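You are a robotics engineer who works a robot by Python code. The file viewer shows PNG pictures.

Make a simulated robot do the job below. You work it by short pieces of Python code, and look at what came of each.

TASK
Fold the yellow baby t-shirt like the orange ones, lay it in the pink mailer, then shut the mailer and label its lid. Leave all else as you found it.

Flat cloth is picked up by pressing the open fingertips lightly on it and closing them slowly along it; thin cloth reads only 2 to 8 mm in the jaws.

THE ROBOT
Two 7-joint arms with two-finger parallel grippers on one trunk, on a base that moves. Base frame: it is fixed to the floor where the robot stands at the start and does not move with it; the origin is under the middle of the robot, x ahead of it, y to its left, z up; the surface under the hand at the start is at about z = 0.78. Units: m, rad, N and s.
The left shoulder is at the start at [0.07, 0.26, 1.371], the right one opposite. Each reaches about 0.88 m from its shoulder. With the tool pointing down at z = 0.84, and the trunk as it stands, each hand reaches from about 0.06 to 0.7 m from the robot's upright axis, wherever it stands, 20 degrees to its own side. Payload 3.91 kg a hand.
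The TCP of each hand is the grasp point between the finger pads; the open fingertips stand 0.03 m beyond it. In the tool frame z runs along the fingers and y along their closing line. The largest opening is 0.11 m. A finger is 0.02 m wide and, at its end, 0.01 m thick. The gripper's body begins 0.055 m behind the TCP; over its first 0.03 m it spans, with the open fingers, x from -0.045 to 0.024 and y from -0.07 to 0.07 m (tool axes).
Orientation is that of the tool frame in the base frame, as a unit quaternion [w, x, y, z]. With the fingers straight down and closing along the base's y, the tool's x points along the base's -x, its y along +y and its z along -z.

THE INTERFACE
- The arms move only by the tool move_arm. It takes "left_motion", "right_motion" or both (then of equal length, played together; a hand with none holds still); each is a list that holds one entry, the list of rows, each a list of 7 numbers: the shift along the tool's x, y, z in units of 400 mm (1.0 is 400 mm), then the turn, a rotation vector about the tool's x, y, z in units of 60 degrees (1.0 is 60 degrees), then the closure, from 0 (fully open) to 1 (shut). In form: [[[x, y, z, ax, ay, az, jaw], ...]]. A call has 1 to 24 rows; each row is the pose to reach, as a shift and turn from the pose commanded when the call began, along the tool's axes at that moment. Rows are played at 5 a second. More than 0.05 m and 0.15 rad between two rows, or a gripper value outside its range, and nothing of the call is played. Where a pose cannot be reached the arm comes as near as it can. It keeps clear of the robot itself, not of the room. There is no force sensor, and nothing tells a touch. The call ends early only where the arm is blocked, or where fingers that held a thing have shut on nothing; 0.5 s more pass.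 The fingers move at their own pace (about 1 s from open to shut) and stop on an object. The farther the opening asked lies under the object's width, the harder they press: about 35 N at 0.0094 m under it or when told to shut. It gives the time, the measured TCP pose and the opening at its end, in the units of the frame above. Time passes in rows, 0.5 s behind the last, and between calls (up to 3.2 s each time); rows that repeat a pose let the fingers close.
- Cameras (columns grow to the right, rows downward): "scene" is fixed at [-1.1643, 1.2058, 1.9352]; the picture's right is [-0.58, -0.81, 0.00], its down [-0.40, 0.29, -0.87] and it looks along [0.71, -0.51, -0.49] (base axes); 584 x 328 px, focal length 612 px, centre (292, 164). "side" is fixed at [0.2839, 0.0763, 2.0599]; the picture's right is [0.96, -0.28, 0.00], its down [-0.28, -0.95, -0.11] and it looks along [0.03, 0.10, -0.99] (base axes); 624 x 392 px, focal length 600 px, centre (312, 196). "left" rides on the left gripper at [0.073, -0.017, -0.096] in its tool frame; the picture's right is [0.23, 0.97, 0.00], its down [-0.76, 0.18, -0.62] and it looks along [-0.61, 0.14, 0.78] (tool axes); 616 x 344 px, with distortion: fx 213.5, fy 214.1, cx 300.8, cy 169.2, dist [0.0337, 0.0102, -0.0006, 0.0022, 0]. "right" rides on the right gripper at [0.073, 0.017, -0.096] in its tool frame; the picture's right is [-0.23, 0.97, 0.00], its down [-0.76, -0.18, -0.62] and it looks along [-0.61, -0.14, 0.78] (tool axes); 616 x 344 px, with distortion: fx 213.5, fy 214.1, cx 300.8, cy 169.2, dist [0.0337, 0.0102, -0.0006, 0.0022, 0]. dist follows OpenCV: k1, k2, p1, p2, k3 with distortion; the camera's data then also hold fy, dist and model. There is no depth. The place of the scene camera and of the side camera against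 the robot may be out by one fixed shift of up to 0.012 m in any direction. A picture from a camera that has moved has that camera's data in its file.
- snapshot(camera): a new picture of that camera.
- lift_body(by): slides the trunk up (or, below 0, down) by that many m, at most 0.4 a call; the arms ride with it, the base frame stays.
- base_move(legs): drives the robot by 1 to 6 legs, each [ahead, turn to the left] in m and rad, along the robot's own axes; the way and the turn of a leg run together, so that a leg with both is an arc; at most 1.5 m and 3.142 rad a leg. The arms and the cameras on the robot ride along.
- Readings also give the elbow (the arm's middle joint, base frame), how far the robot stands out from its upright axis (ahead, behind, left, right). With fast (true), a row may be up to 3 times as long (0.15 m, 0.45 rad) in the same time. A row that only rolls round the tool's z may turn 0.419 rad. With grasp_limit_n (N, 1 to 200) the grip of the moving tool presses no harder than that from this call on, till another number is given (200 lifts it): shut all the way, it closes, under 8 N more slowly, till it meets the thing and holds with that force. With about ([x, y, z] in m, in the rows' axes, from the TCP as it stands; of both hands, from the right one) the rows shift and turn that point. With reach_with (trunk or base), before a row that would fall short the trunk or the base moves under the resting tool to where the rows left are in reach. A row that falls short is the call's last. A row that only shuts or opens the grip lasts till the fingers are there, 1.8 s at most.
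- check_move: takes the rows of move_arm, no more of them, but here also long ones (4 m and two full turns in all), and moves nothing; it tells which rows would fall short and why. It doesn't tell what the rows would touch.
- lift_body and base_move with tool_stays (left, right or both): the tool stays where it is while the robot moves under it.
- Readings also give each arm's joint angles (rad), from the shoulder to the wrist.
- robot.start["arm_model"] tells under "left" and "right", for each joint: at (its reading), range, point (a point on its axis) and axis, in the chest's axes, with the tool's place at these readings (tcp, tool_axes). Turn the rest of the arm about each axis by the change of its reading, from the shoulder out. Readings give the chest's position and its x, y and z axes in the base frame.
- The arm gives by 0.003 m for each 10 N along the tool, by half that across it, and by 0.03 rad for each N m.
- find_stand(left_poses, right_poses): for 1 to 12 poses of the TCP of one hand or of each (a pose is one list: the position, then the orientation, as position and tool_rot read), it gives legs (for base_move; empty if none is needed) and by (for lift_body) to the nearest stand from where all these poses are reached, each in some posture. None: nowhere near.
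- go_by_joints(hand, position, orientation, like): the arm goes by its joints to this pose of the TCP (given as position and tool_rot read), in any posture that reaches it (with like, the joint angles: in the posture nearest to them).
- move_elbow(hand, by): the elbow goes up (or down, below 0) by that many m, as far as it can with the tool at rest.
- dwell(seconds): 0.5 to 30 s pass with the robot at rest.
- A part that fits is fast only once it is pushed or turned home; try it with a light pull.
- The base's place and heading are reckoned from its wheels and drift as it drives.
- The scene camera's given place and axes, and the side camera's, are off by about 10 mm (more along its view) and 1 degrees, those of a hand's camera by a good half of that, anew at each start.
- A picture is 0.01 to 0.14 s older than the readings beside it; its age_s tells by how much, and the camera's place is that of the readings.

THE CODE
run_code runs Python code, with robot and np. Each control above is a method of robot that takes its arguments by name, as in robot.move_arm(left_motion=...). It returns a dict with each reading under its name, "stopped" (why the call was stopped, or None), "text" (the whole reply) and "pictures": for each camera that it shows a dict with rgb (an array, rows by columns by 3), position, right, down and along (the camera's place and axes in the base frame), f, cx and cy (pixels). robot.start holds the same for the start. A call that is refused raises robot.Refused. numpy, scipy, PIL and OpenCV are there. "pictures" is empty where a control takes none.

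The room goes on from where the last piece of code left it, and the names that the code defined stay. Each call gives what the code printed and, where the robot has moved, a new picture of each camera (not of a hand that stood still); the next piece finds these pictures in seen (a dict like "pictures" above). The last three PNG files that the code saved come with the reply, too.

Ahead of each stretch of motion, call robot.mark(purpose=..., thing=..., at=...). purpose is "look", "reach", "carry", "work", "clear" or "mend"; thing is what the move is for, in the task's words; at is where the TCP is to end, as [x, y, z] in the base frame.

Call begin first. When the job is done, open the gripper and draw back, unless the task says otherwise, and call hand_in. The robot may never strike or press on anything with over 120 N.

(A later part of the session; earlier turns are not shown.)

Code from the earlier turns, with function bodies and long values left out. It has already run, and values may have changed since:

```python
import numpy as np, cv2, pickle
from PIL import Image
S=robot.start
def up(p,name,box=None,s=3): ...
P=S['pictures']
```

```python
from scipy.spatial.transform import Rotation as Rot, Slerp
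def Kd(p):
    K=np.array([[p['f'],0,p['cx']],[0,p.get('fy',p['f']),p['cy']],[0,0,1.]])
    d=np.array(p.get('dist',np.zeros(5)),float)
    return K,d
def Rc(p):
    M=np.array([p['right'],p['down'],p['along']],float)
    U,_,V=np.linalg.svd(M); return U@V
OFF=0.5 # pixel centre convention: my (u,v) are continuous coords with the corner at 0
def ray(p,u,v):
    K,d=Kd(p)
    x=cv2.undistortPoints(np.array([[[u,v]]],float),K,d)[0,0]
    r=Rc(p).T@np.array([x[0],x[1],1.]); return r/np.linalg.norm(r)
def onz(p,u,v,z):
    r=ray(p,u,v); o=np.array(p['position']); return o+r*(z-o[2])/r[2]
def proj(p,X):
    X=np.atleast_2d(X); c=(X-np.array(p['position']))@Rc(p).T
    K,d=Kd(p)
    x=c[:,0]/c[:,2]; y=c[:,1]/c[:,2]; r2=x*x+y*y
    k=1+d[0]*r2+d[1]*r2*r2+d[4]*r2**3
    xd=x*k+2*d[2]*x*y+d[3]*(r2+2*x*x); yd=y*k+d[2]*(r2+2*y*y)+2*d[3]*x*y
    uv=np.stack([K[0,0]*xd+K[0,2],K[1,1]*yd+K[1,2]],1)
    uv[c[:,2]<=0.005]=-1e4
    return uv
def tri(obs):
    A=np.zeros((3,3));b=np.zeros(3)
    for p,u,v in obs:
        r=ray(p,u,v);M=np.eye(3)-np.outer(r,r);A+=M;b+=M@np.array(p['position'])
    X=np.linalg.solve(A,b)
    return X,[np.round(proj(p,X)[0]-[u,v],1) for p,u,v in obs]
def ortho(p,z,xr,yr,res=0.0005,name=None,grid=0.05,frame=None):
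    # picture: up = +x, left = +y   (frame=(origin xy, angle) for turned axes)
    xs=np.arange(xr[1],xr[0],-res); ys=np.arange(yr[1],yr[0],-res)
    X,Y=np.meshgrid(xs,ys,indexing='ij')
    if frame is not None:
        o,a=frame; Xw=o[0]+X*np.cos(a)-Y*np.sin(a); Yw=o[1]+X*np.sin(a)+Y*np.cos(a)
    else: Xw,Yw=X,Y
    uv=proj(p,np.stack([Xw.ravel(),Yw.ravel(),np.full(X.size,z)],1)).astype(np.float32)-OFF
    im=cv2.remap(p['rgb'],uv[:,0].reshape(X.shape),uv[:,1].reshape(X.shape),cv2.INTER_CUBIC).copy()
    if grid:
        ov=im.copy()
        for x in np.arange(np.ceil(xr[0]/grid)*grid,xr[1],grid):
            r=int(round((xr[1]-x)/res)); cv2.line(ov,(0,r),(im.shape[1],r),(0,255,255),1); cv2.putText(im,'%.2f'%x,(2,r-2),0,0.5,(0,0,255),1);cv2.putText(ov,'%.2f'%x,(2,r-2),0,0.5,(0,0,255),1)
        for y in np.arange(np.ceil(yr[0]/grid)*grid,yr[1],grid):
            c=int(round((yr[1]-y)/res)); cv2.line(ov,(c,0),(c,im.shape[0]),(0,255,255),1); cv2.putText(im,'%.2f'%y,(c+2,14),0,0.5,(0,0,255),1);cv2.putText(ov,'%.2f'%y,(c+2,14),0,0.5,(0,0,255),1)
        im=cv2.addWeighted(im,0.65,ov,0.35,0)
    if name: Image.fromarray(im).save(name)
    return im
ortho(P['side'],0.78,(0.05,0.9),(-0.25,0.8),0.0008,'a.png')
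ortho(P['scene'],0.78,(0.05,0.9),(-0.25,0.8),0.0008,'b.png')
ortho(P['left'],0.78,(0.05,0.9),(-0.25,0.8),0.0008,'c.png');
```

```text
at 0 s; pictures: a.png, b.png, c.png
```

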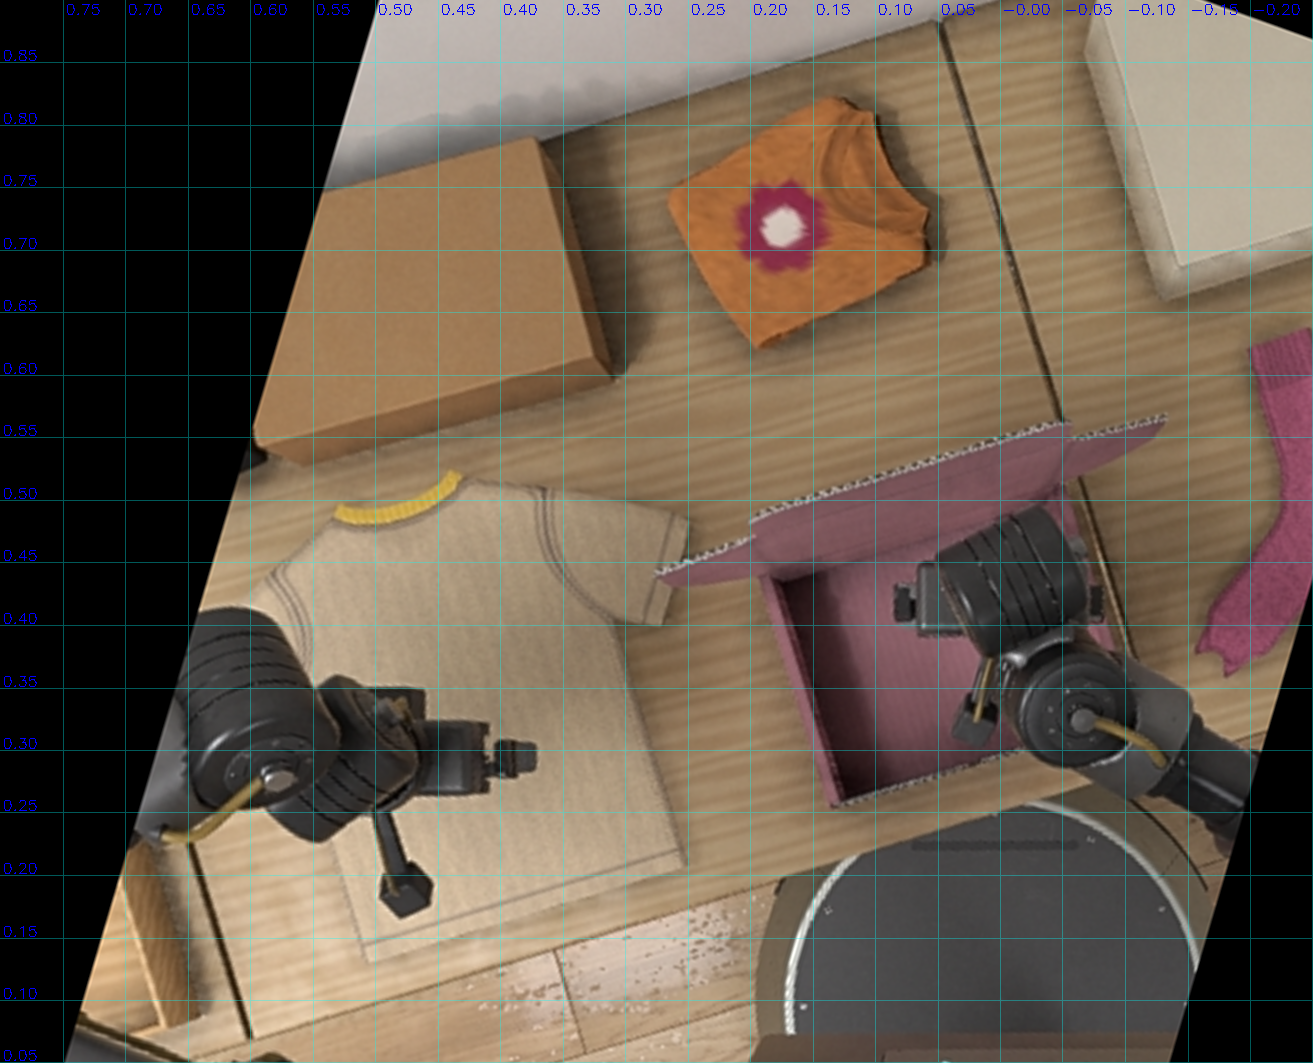

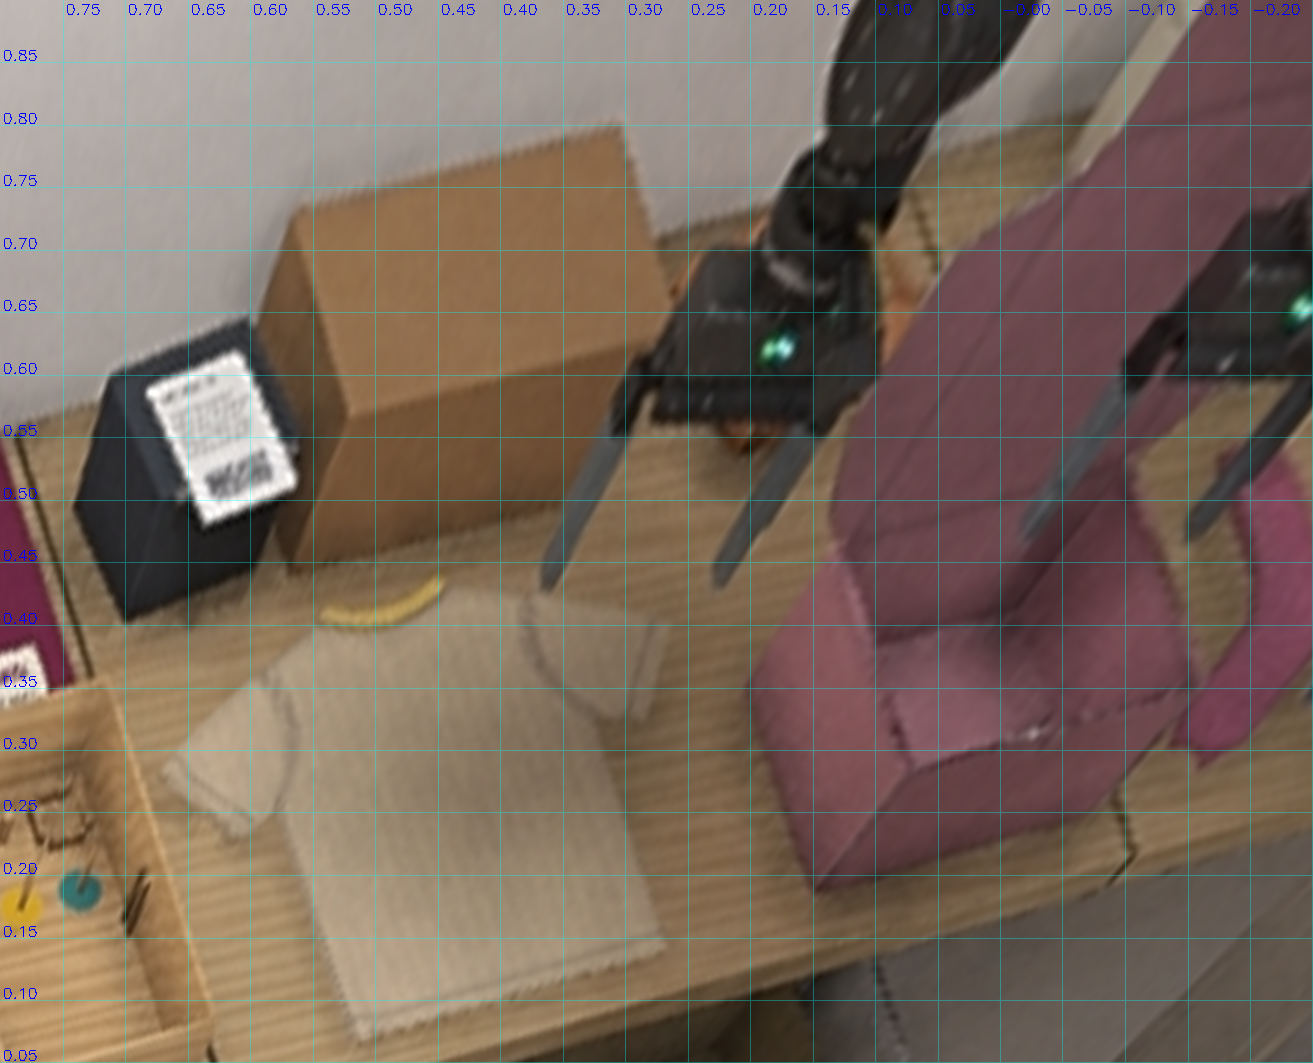

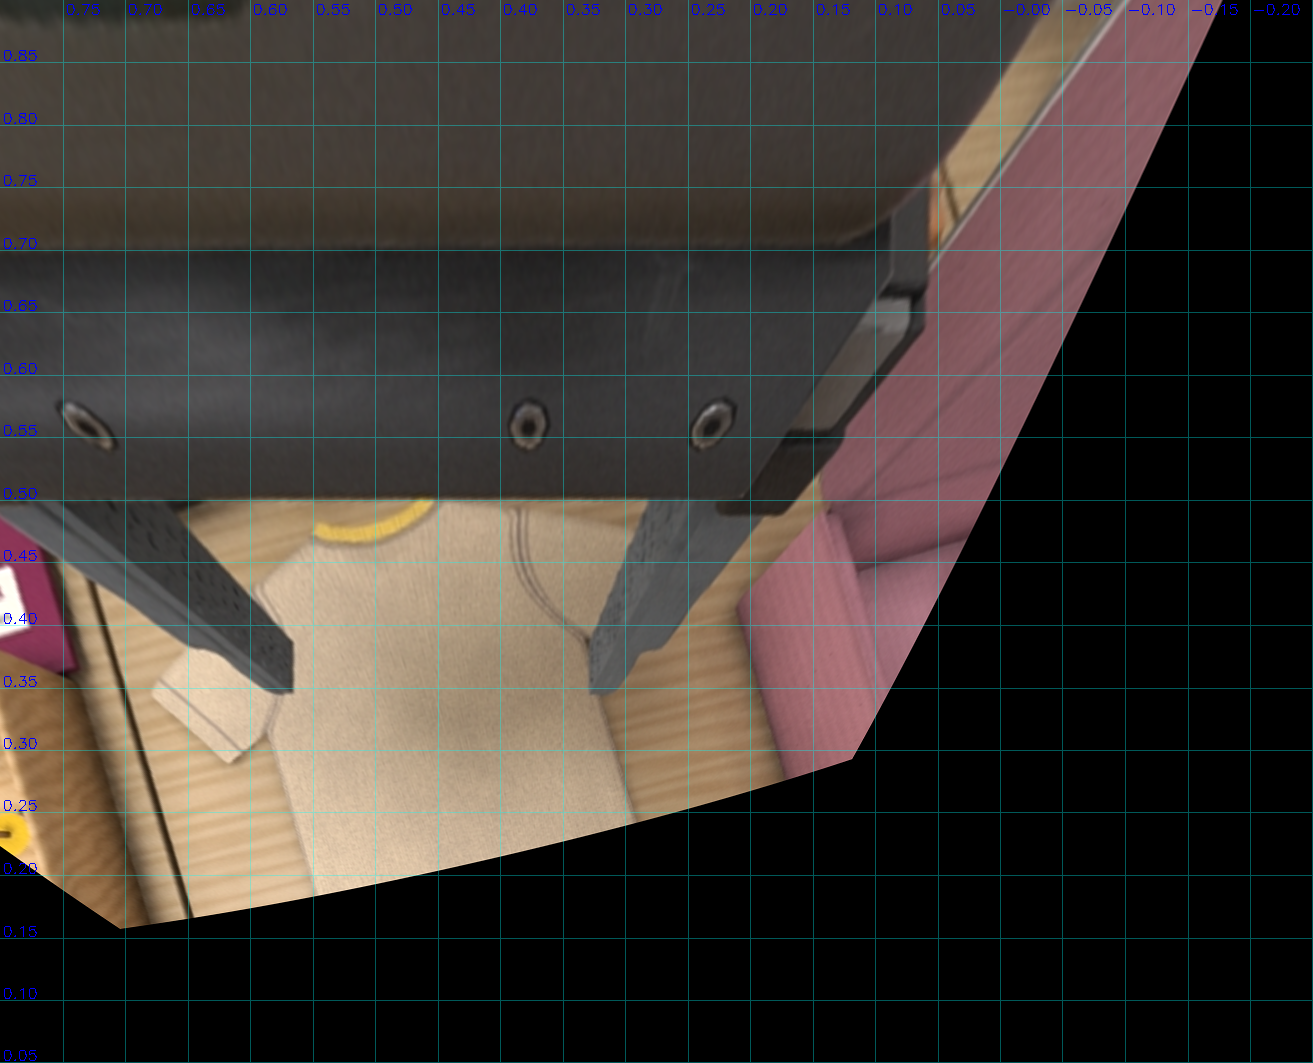

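```python
def q2R(q): return Rot.from_quat([q[1],q[2],q[3],q[0]]).as_matrix()
def R2q(R):
    q=Rot.from_matrix(R).as_quat(); return [q[3],q[0],q[1],q[2]]
def pose(r,h): return np.array(r[h+'_position'],float),q2R(r[h+'_tool_rot'])
def tips(r,h):
    p,R=pose(r,h); w=r[h+'_grip_width']/2
    return np.array([p+R@[x,s*(w+t),0.03] for s in(-1,1) for x in(-0.01,0.01) for t in (0,0.01)])
def zoom(p,box,s,name=None,pts=None,step=10,lines=None,gain=1.0):
    im=p['rgb'][box[1]:box[3],box[0]:box[2]]
    im=np.clip(im.astype(float)*gain,0,255).astype(np.uint8)
    im=cv2.resize(im,None,fx=s,fy=s,interpolation=cv2.INTER_CUBIC).copy()
    if step:
        for u in range((box[0]//step+1)*step,box[2],step):
            x=int((u-box[0])*s); cv2.line(im,(x,0),(x,8),(255,255,0),1); cv2.putText(im,str(u),(x-12,20),0,0.4,(255,255,0),1)
        for v in range((box[1]//step+1)*step,box[3],step):
            y=int((v-box[1])*s); cv2.line(im,(0,y),(8,y),(255,255,0),1); cv2.putText(im,str(v),(10,y+4),0,0.4,(255,255,0),1)
    if pts is not None:
        for uv in proj(p,pts):
            cv2.circle(im,(int((uv[0]-box[0])*s),int((uv[1]-box[1])*s)),3,(0,255,0),-1)
    if lines is not None:
        for L in lines:
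            L=np.array(L); LL=np.concatenate([np.linspace(L[i],L[i+1],12) for i in range(len(L)-1)])
            uv=(proj(p,LL)-box[:2])*s
            for a,b in zip(uv[:-1],uv[1:]):
                if np.abs(a).max()<9000 and np.abs(b).max()<9000: cv2.line(im,tuple(np.round(a).astype(int)),tuple(np.round(b).astype(int)),(0,255,0),1,cv2.LINE_AA)
    if name: Image.fromarray(im).save(name)
    return im
zoom(P['left'],(180,80,460,220),6,'a.png',tips(S,'left'))
zoom(P['right'],(170,80,450,220),6,'b.png',tips(S,'right'))
zoom(P['scene'],(150,110,370,290),8,'c.png',np.vstack([tips(S,'left'),tips(S,'right')]));
```

```text
at 0 s; pictures: a.png, b.png, c.png
```

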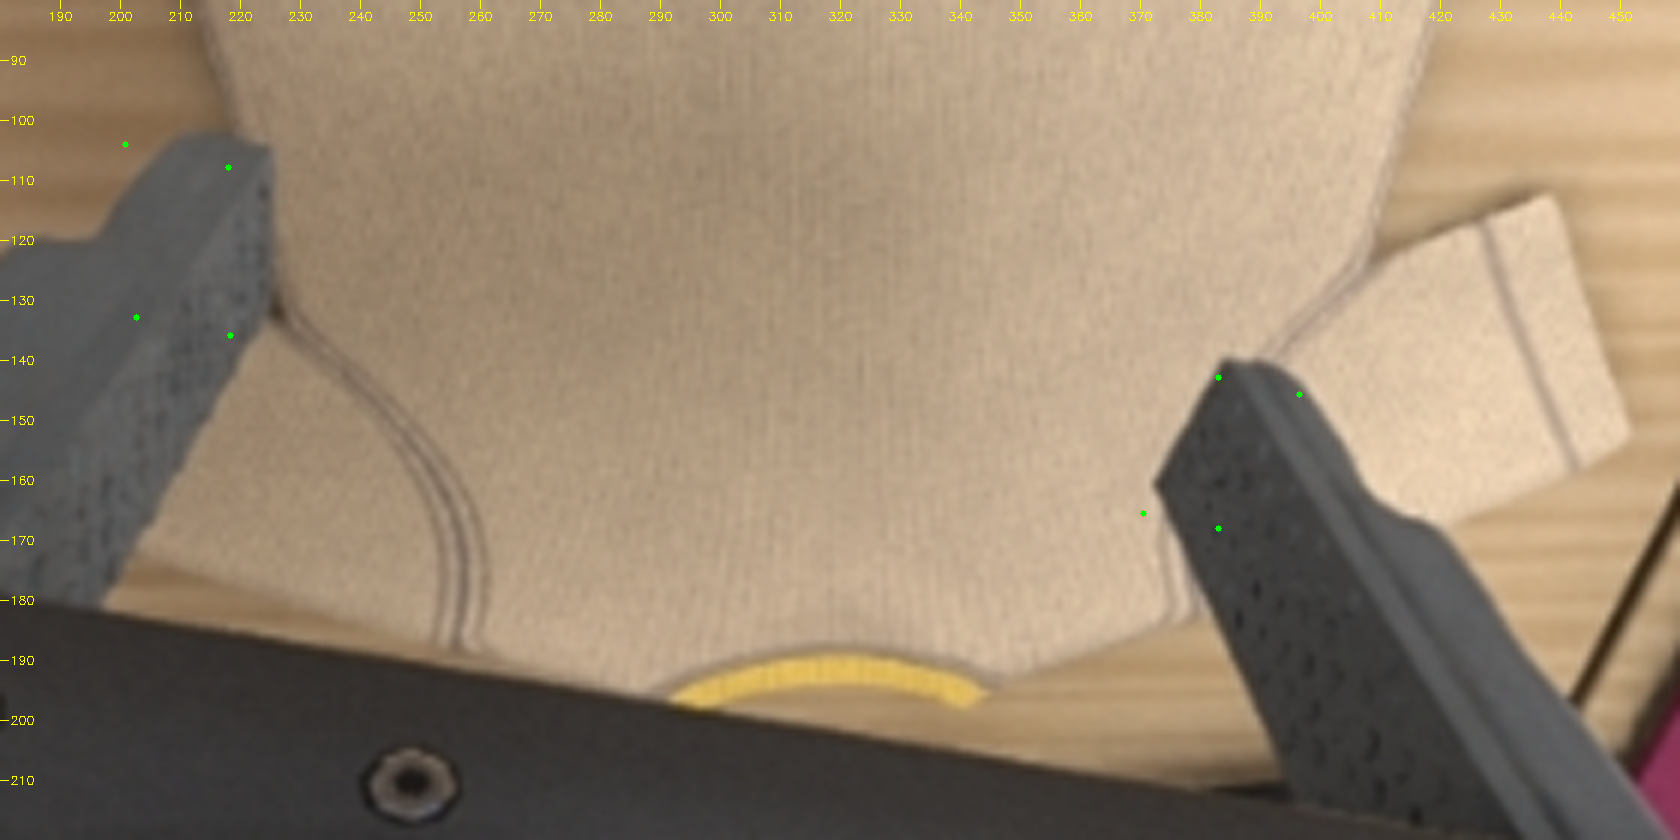

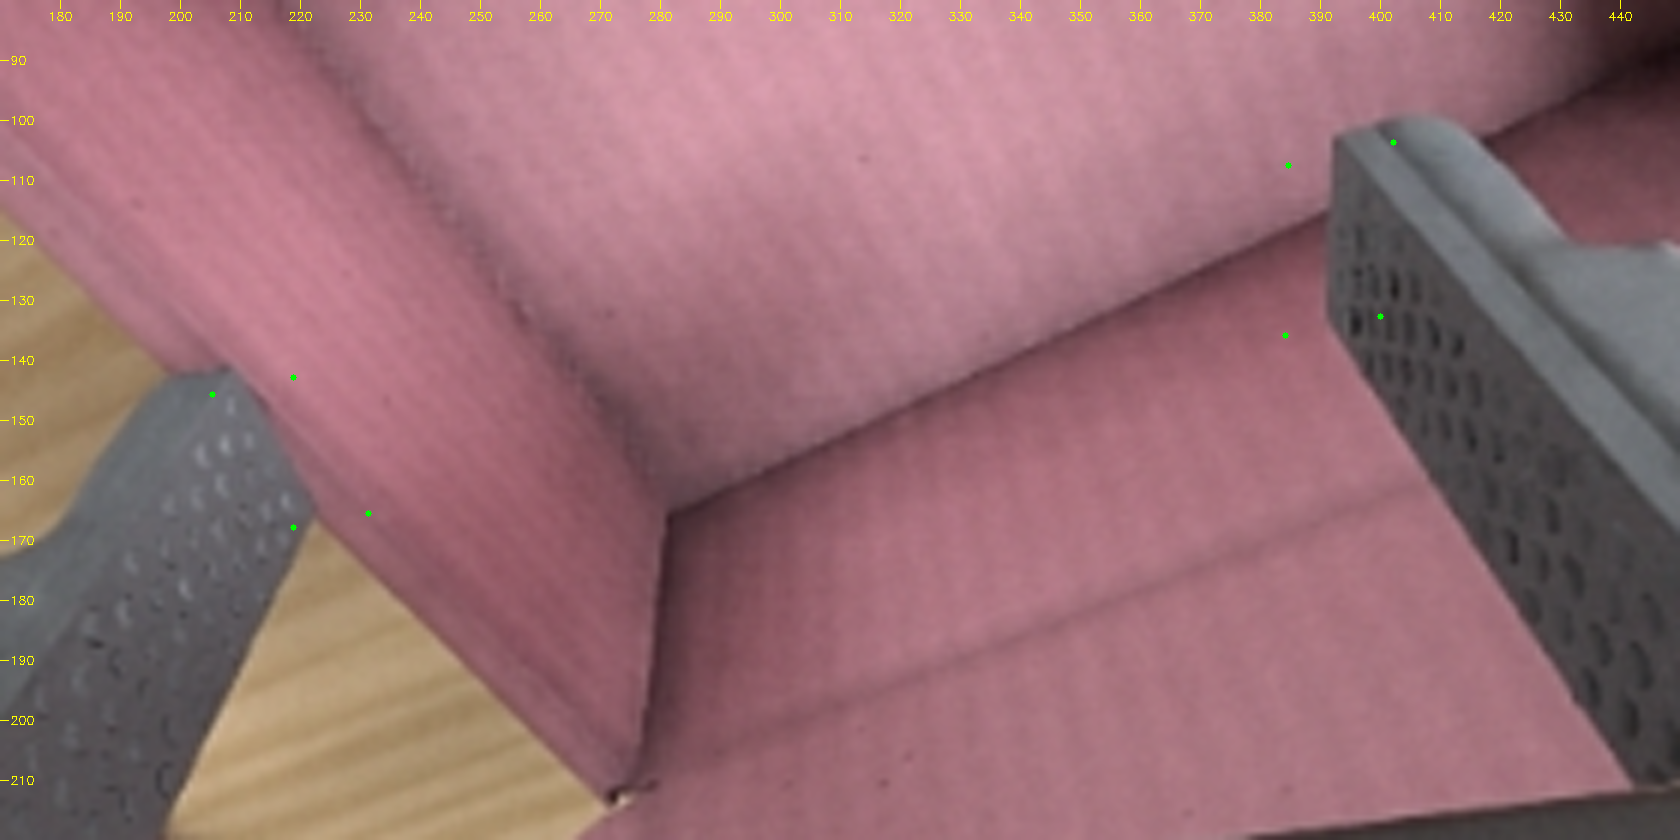

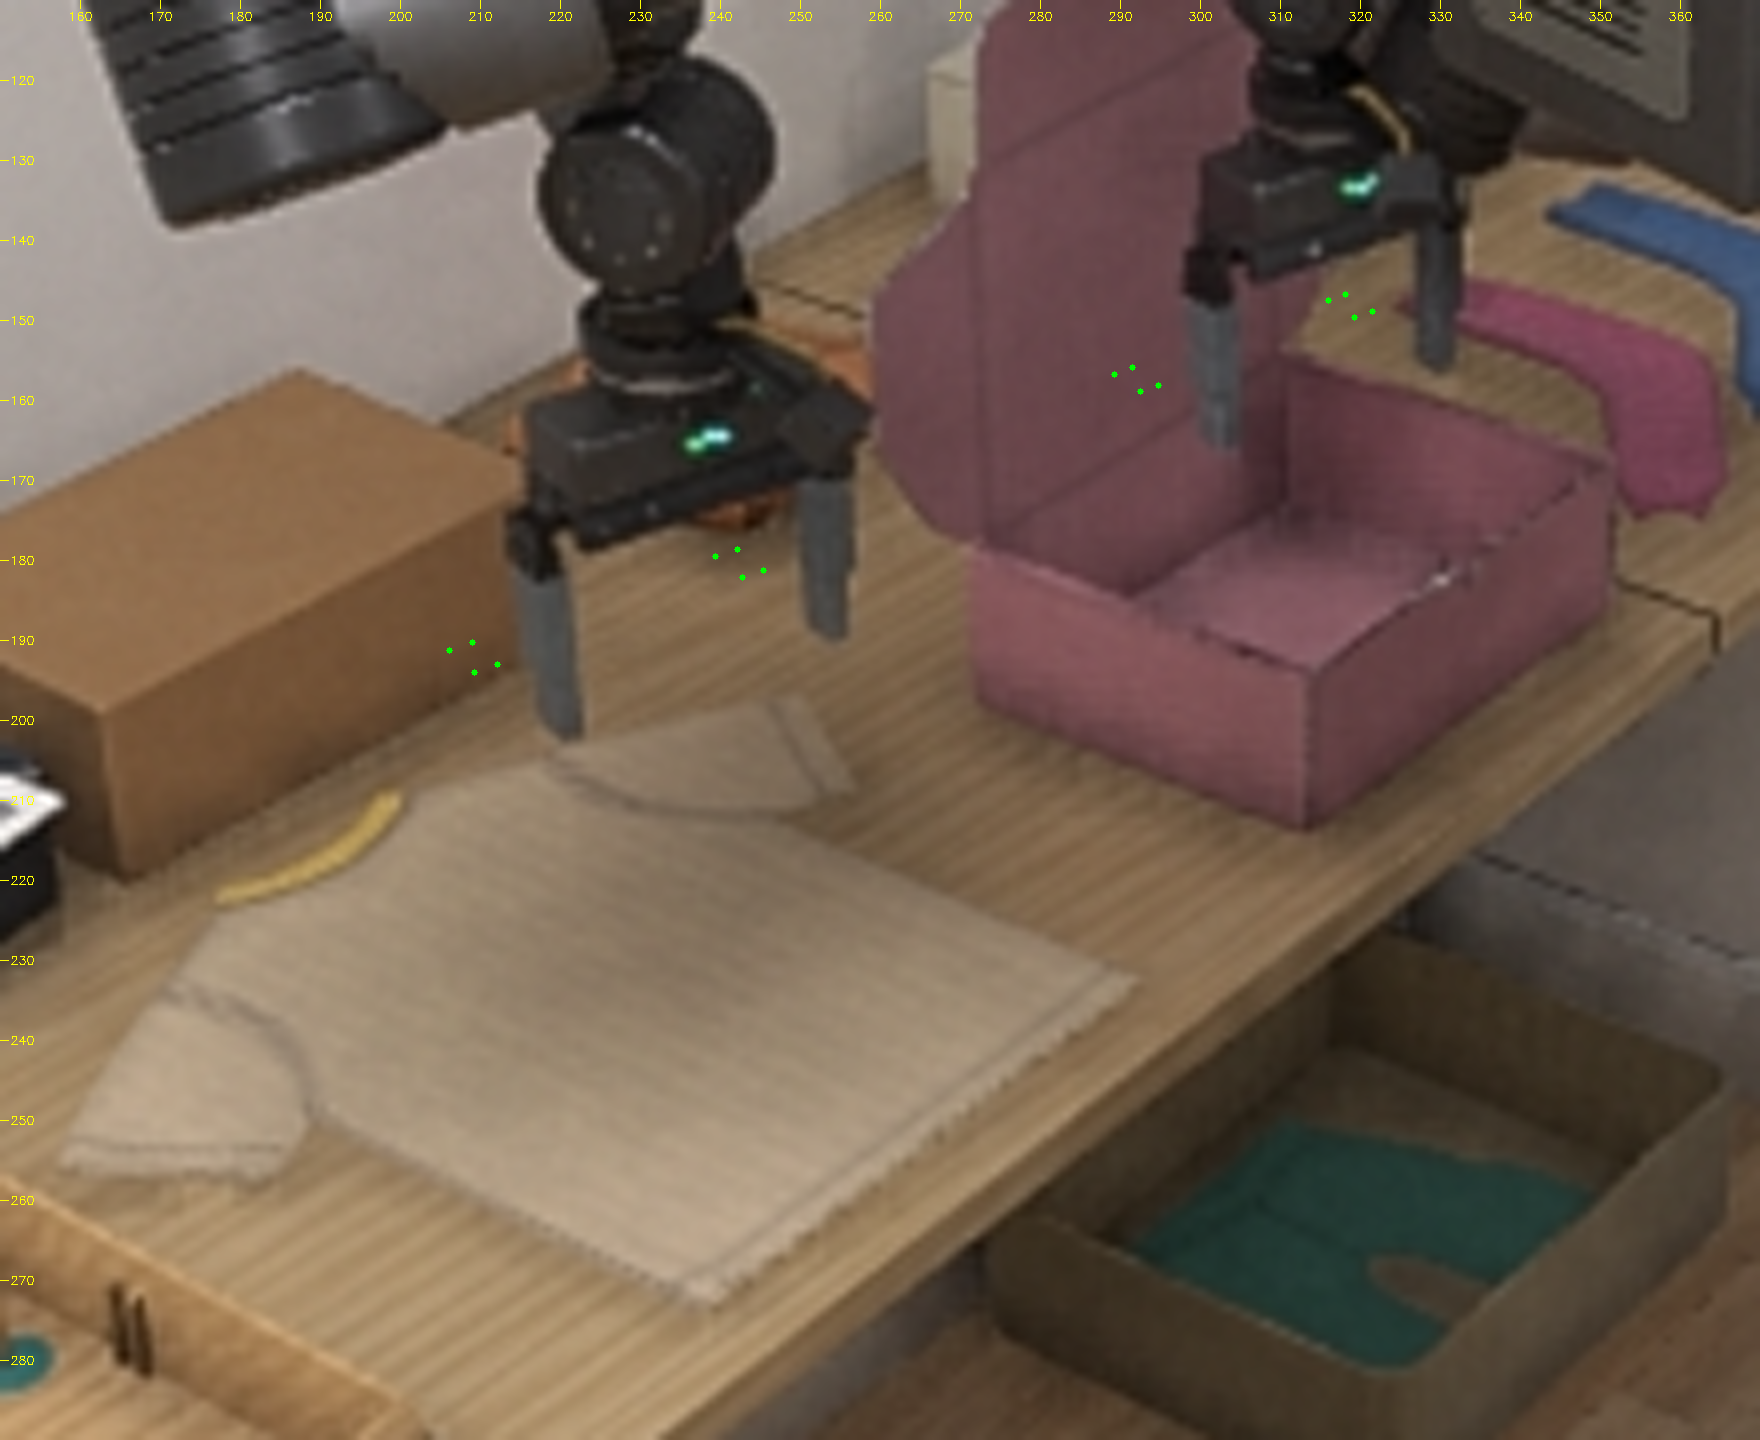

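```python
def armpts(r,h):
    m=S['arm_model'][h]; q=np.array(r[h+'_joint angles'])-np.array(m['at'])
    pts=np.array(m['point'],float); ax=np.array(m['axis'],float); tcp=np.array(m['tcp'],float)
    for i in range(7):
        Rr=Rot.from_rotvec(ax[i]/np.linalg.norm(ax[i])*q[i]).as_matrix()
        pts[i+1:]=(pts[i+1:]-pts[i])@Rr.T+pts[i]; ax[i+1:]=ax[i+1:]@Rr.T; tcp=Rr@(tcp-pts[i])+pts[i]
    C=np.array(r['chest axes']); c=np.array(r['chest position'])
    return pts@C+c, ax@C, tcp@C+c
pts=np.vstack([tips(S,'left'),tips(S,'right'),P['left']['position'],P['right']['position'],armpts(S,'left')[0],armpts(S,'right')[0]])
zoom(P['side'],(130,0,400,210),6,'a.png',pts)
zoom(P['side'],(270,150,540,392),6,'b.png',pts)
zoom(P['left'],(60,60,520,270),4,'c.png');
```

```text
at 0 s; pictures: a.png, b.png, c.png
```

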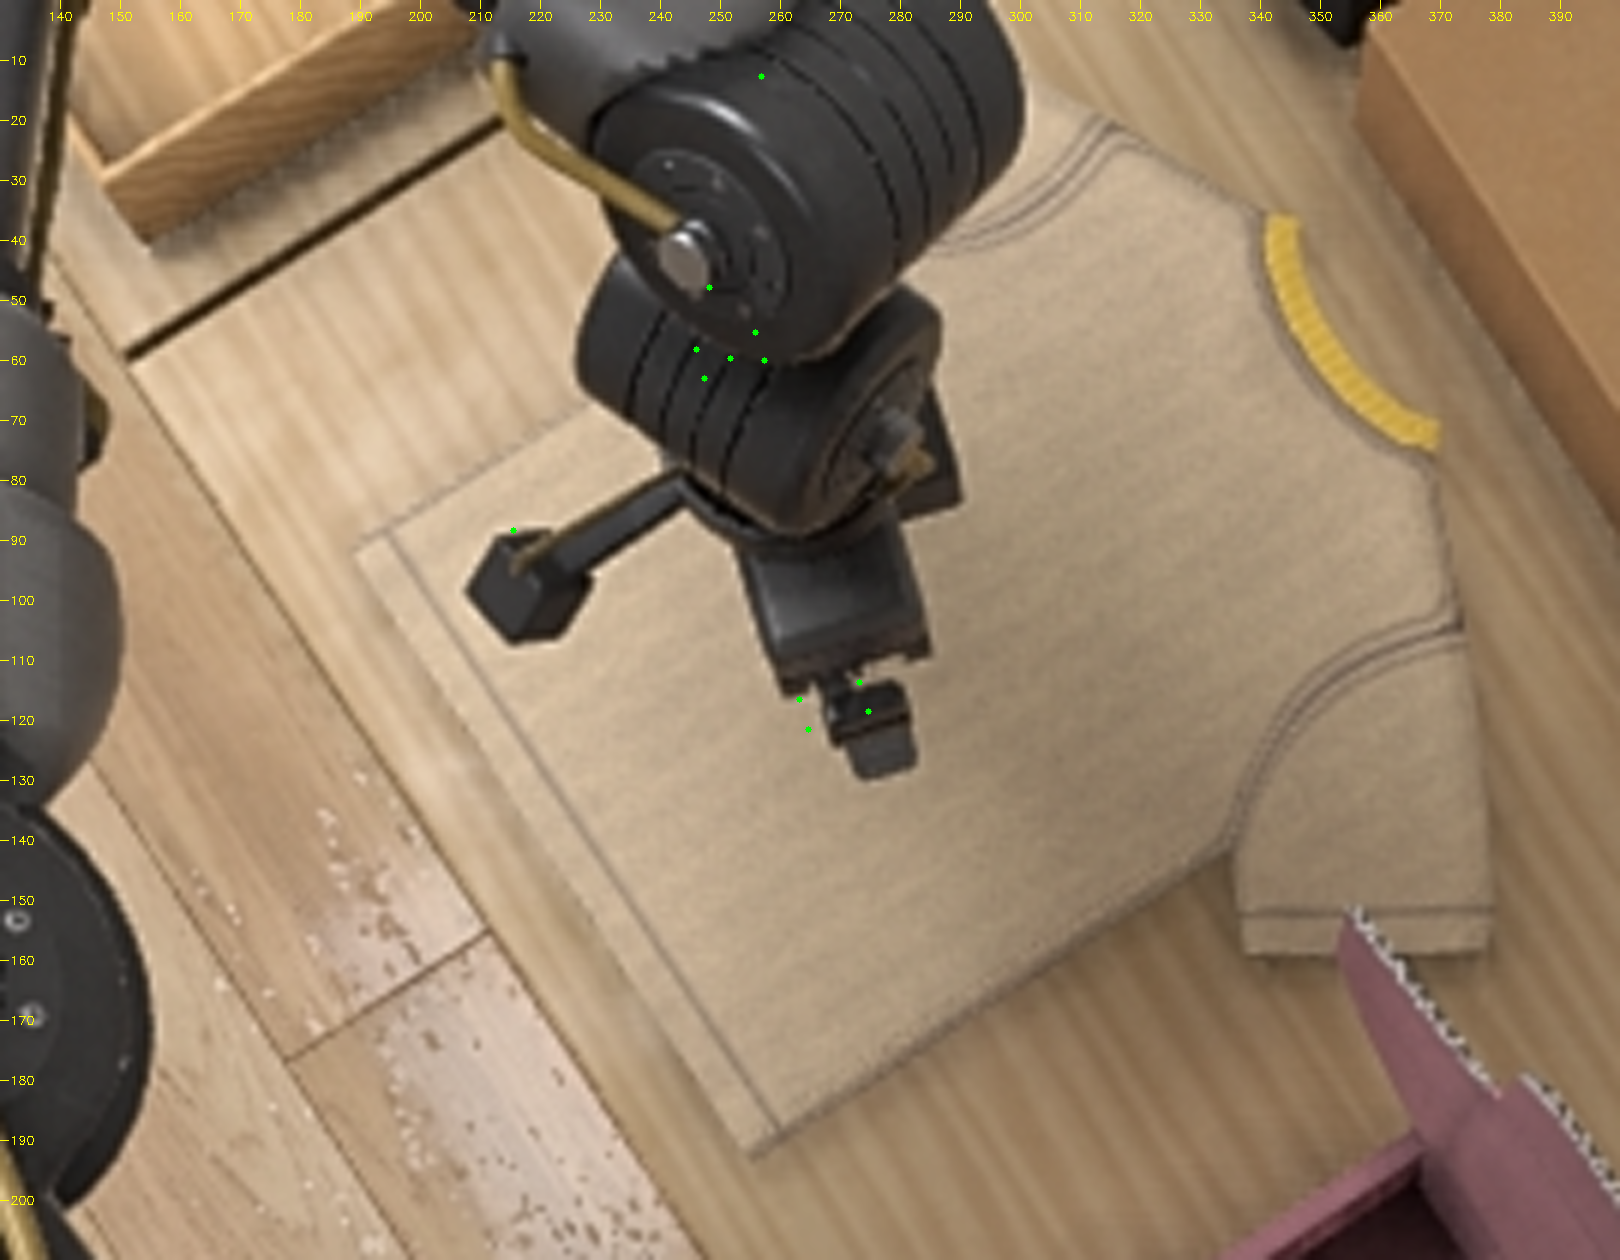

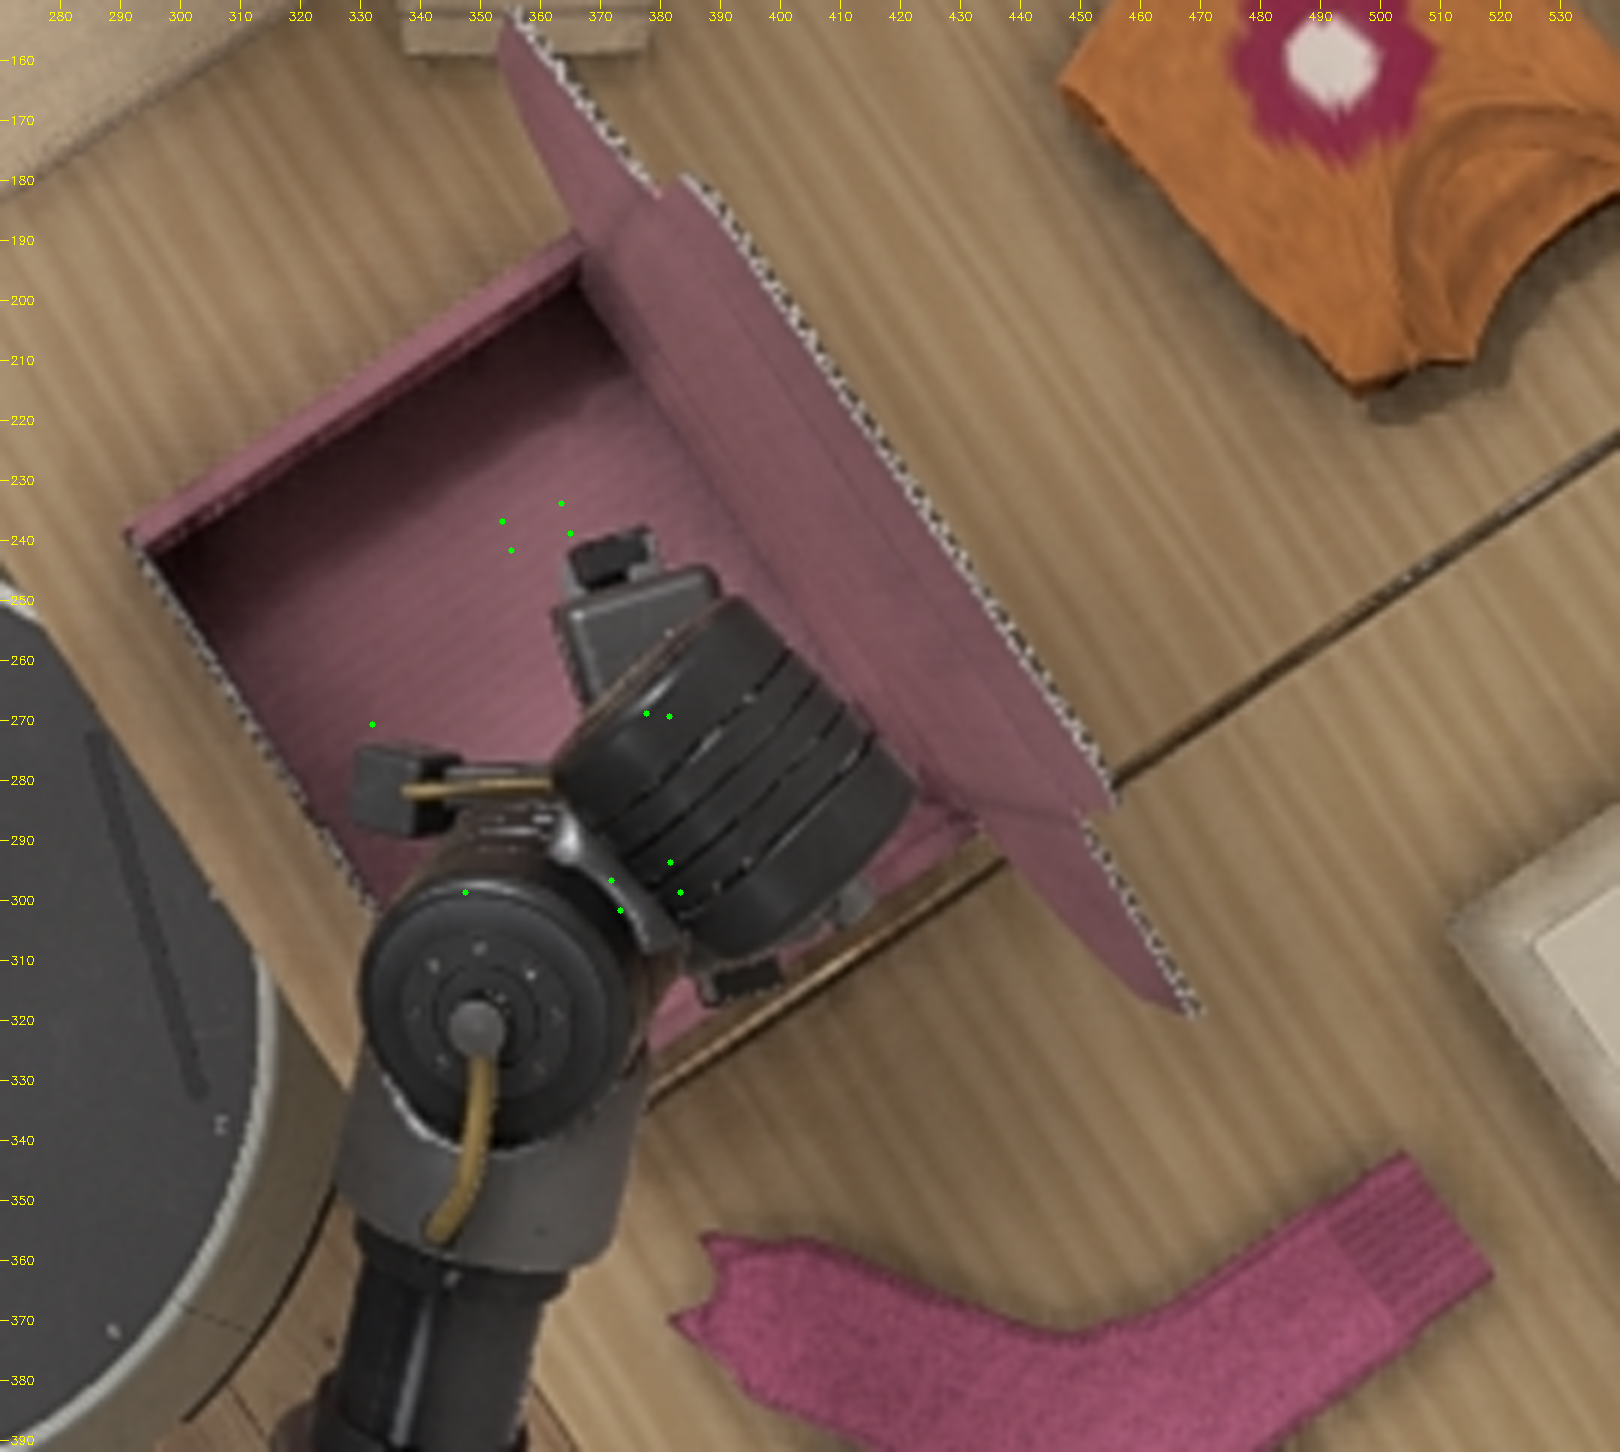

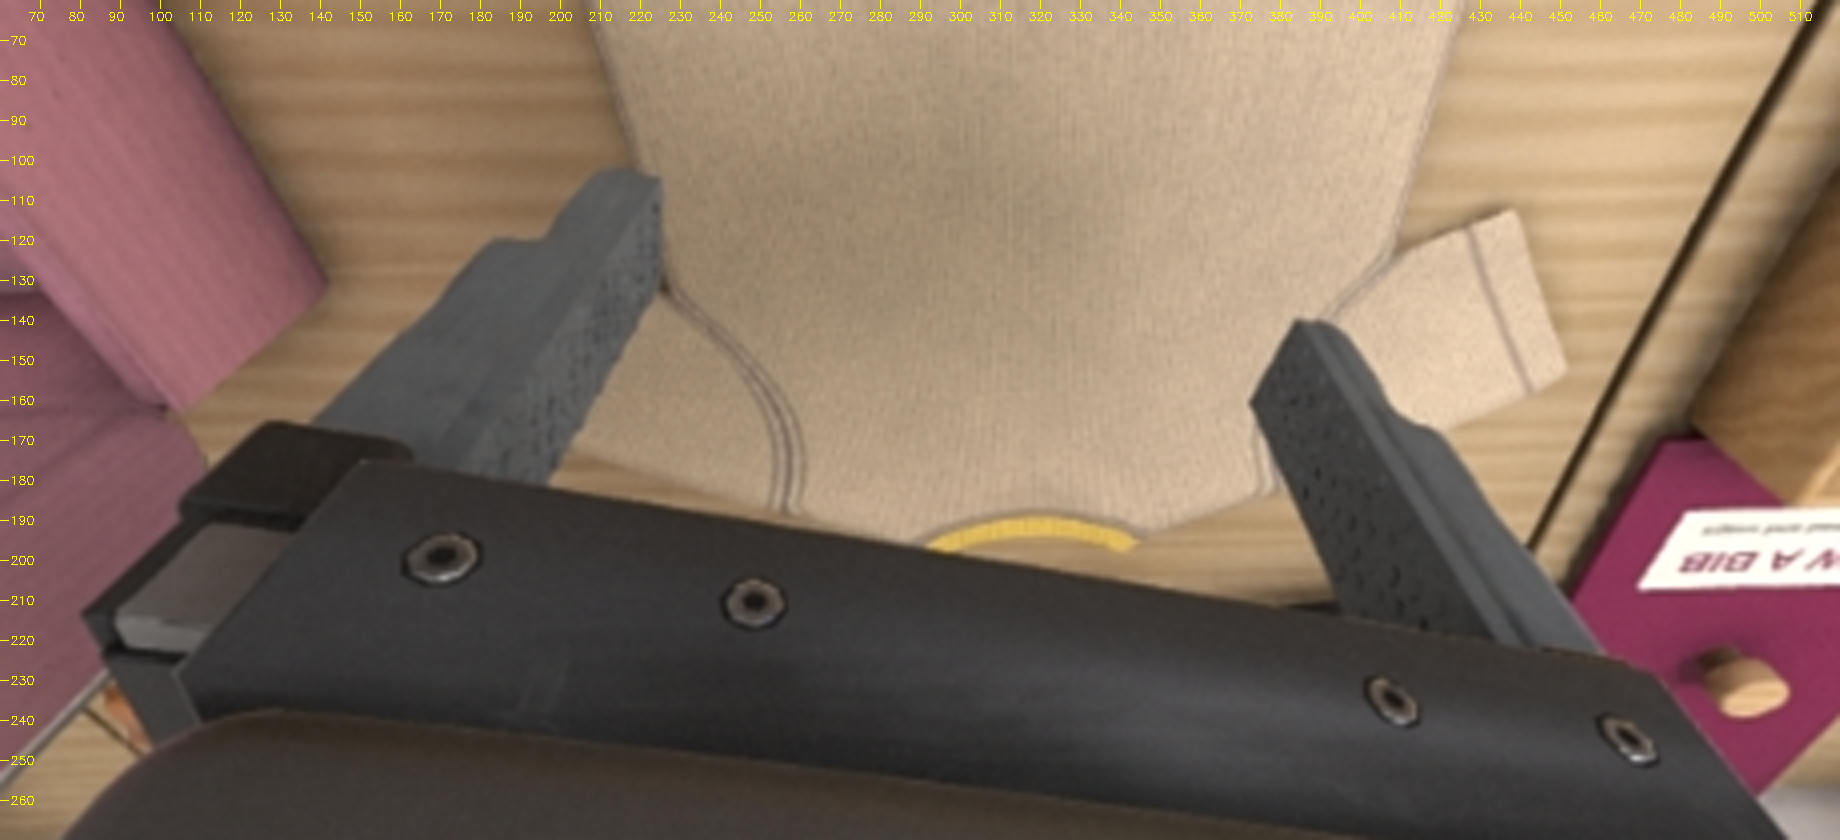

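```python
zoom(P['right'],(20,0,320,310),5,'a.png')
zoom(P['right'],(316,0,616,300),5,'b.png')
zoom(P['scene'],(60,150,220,300),10,'c.png');
```

```text
at 0 s; pictures: a.png, b.png, c.png
```

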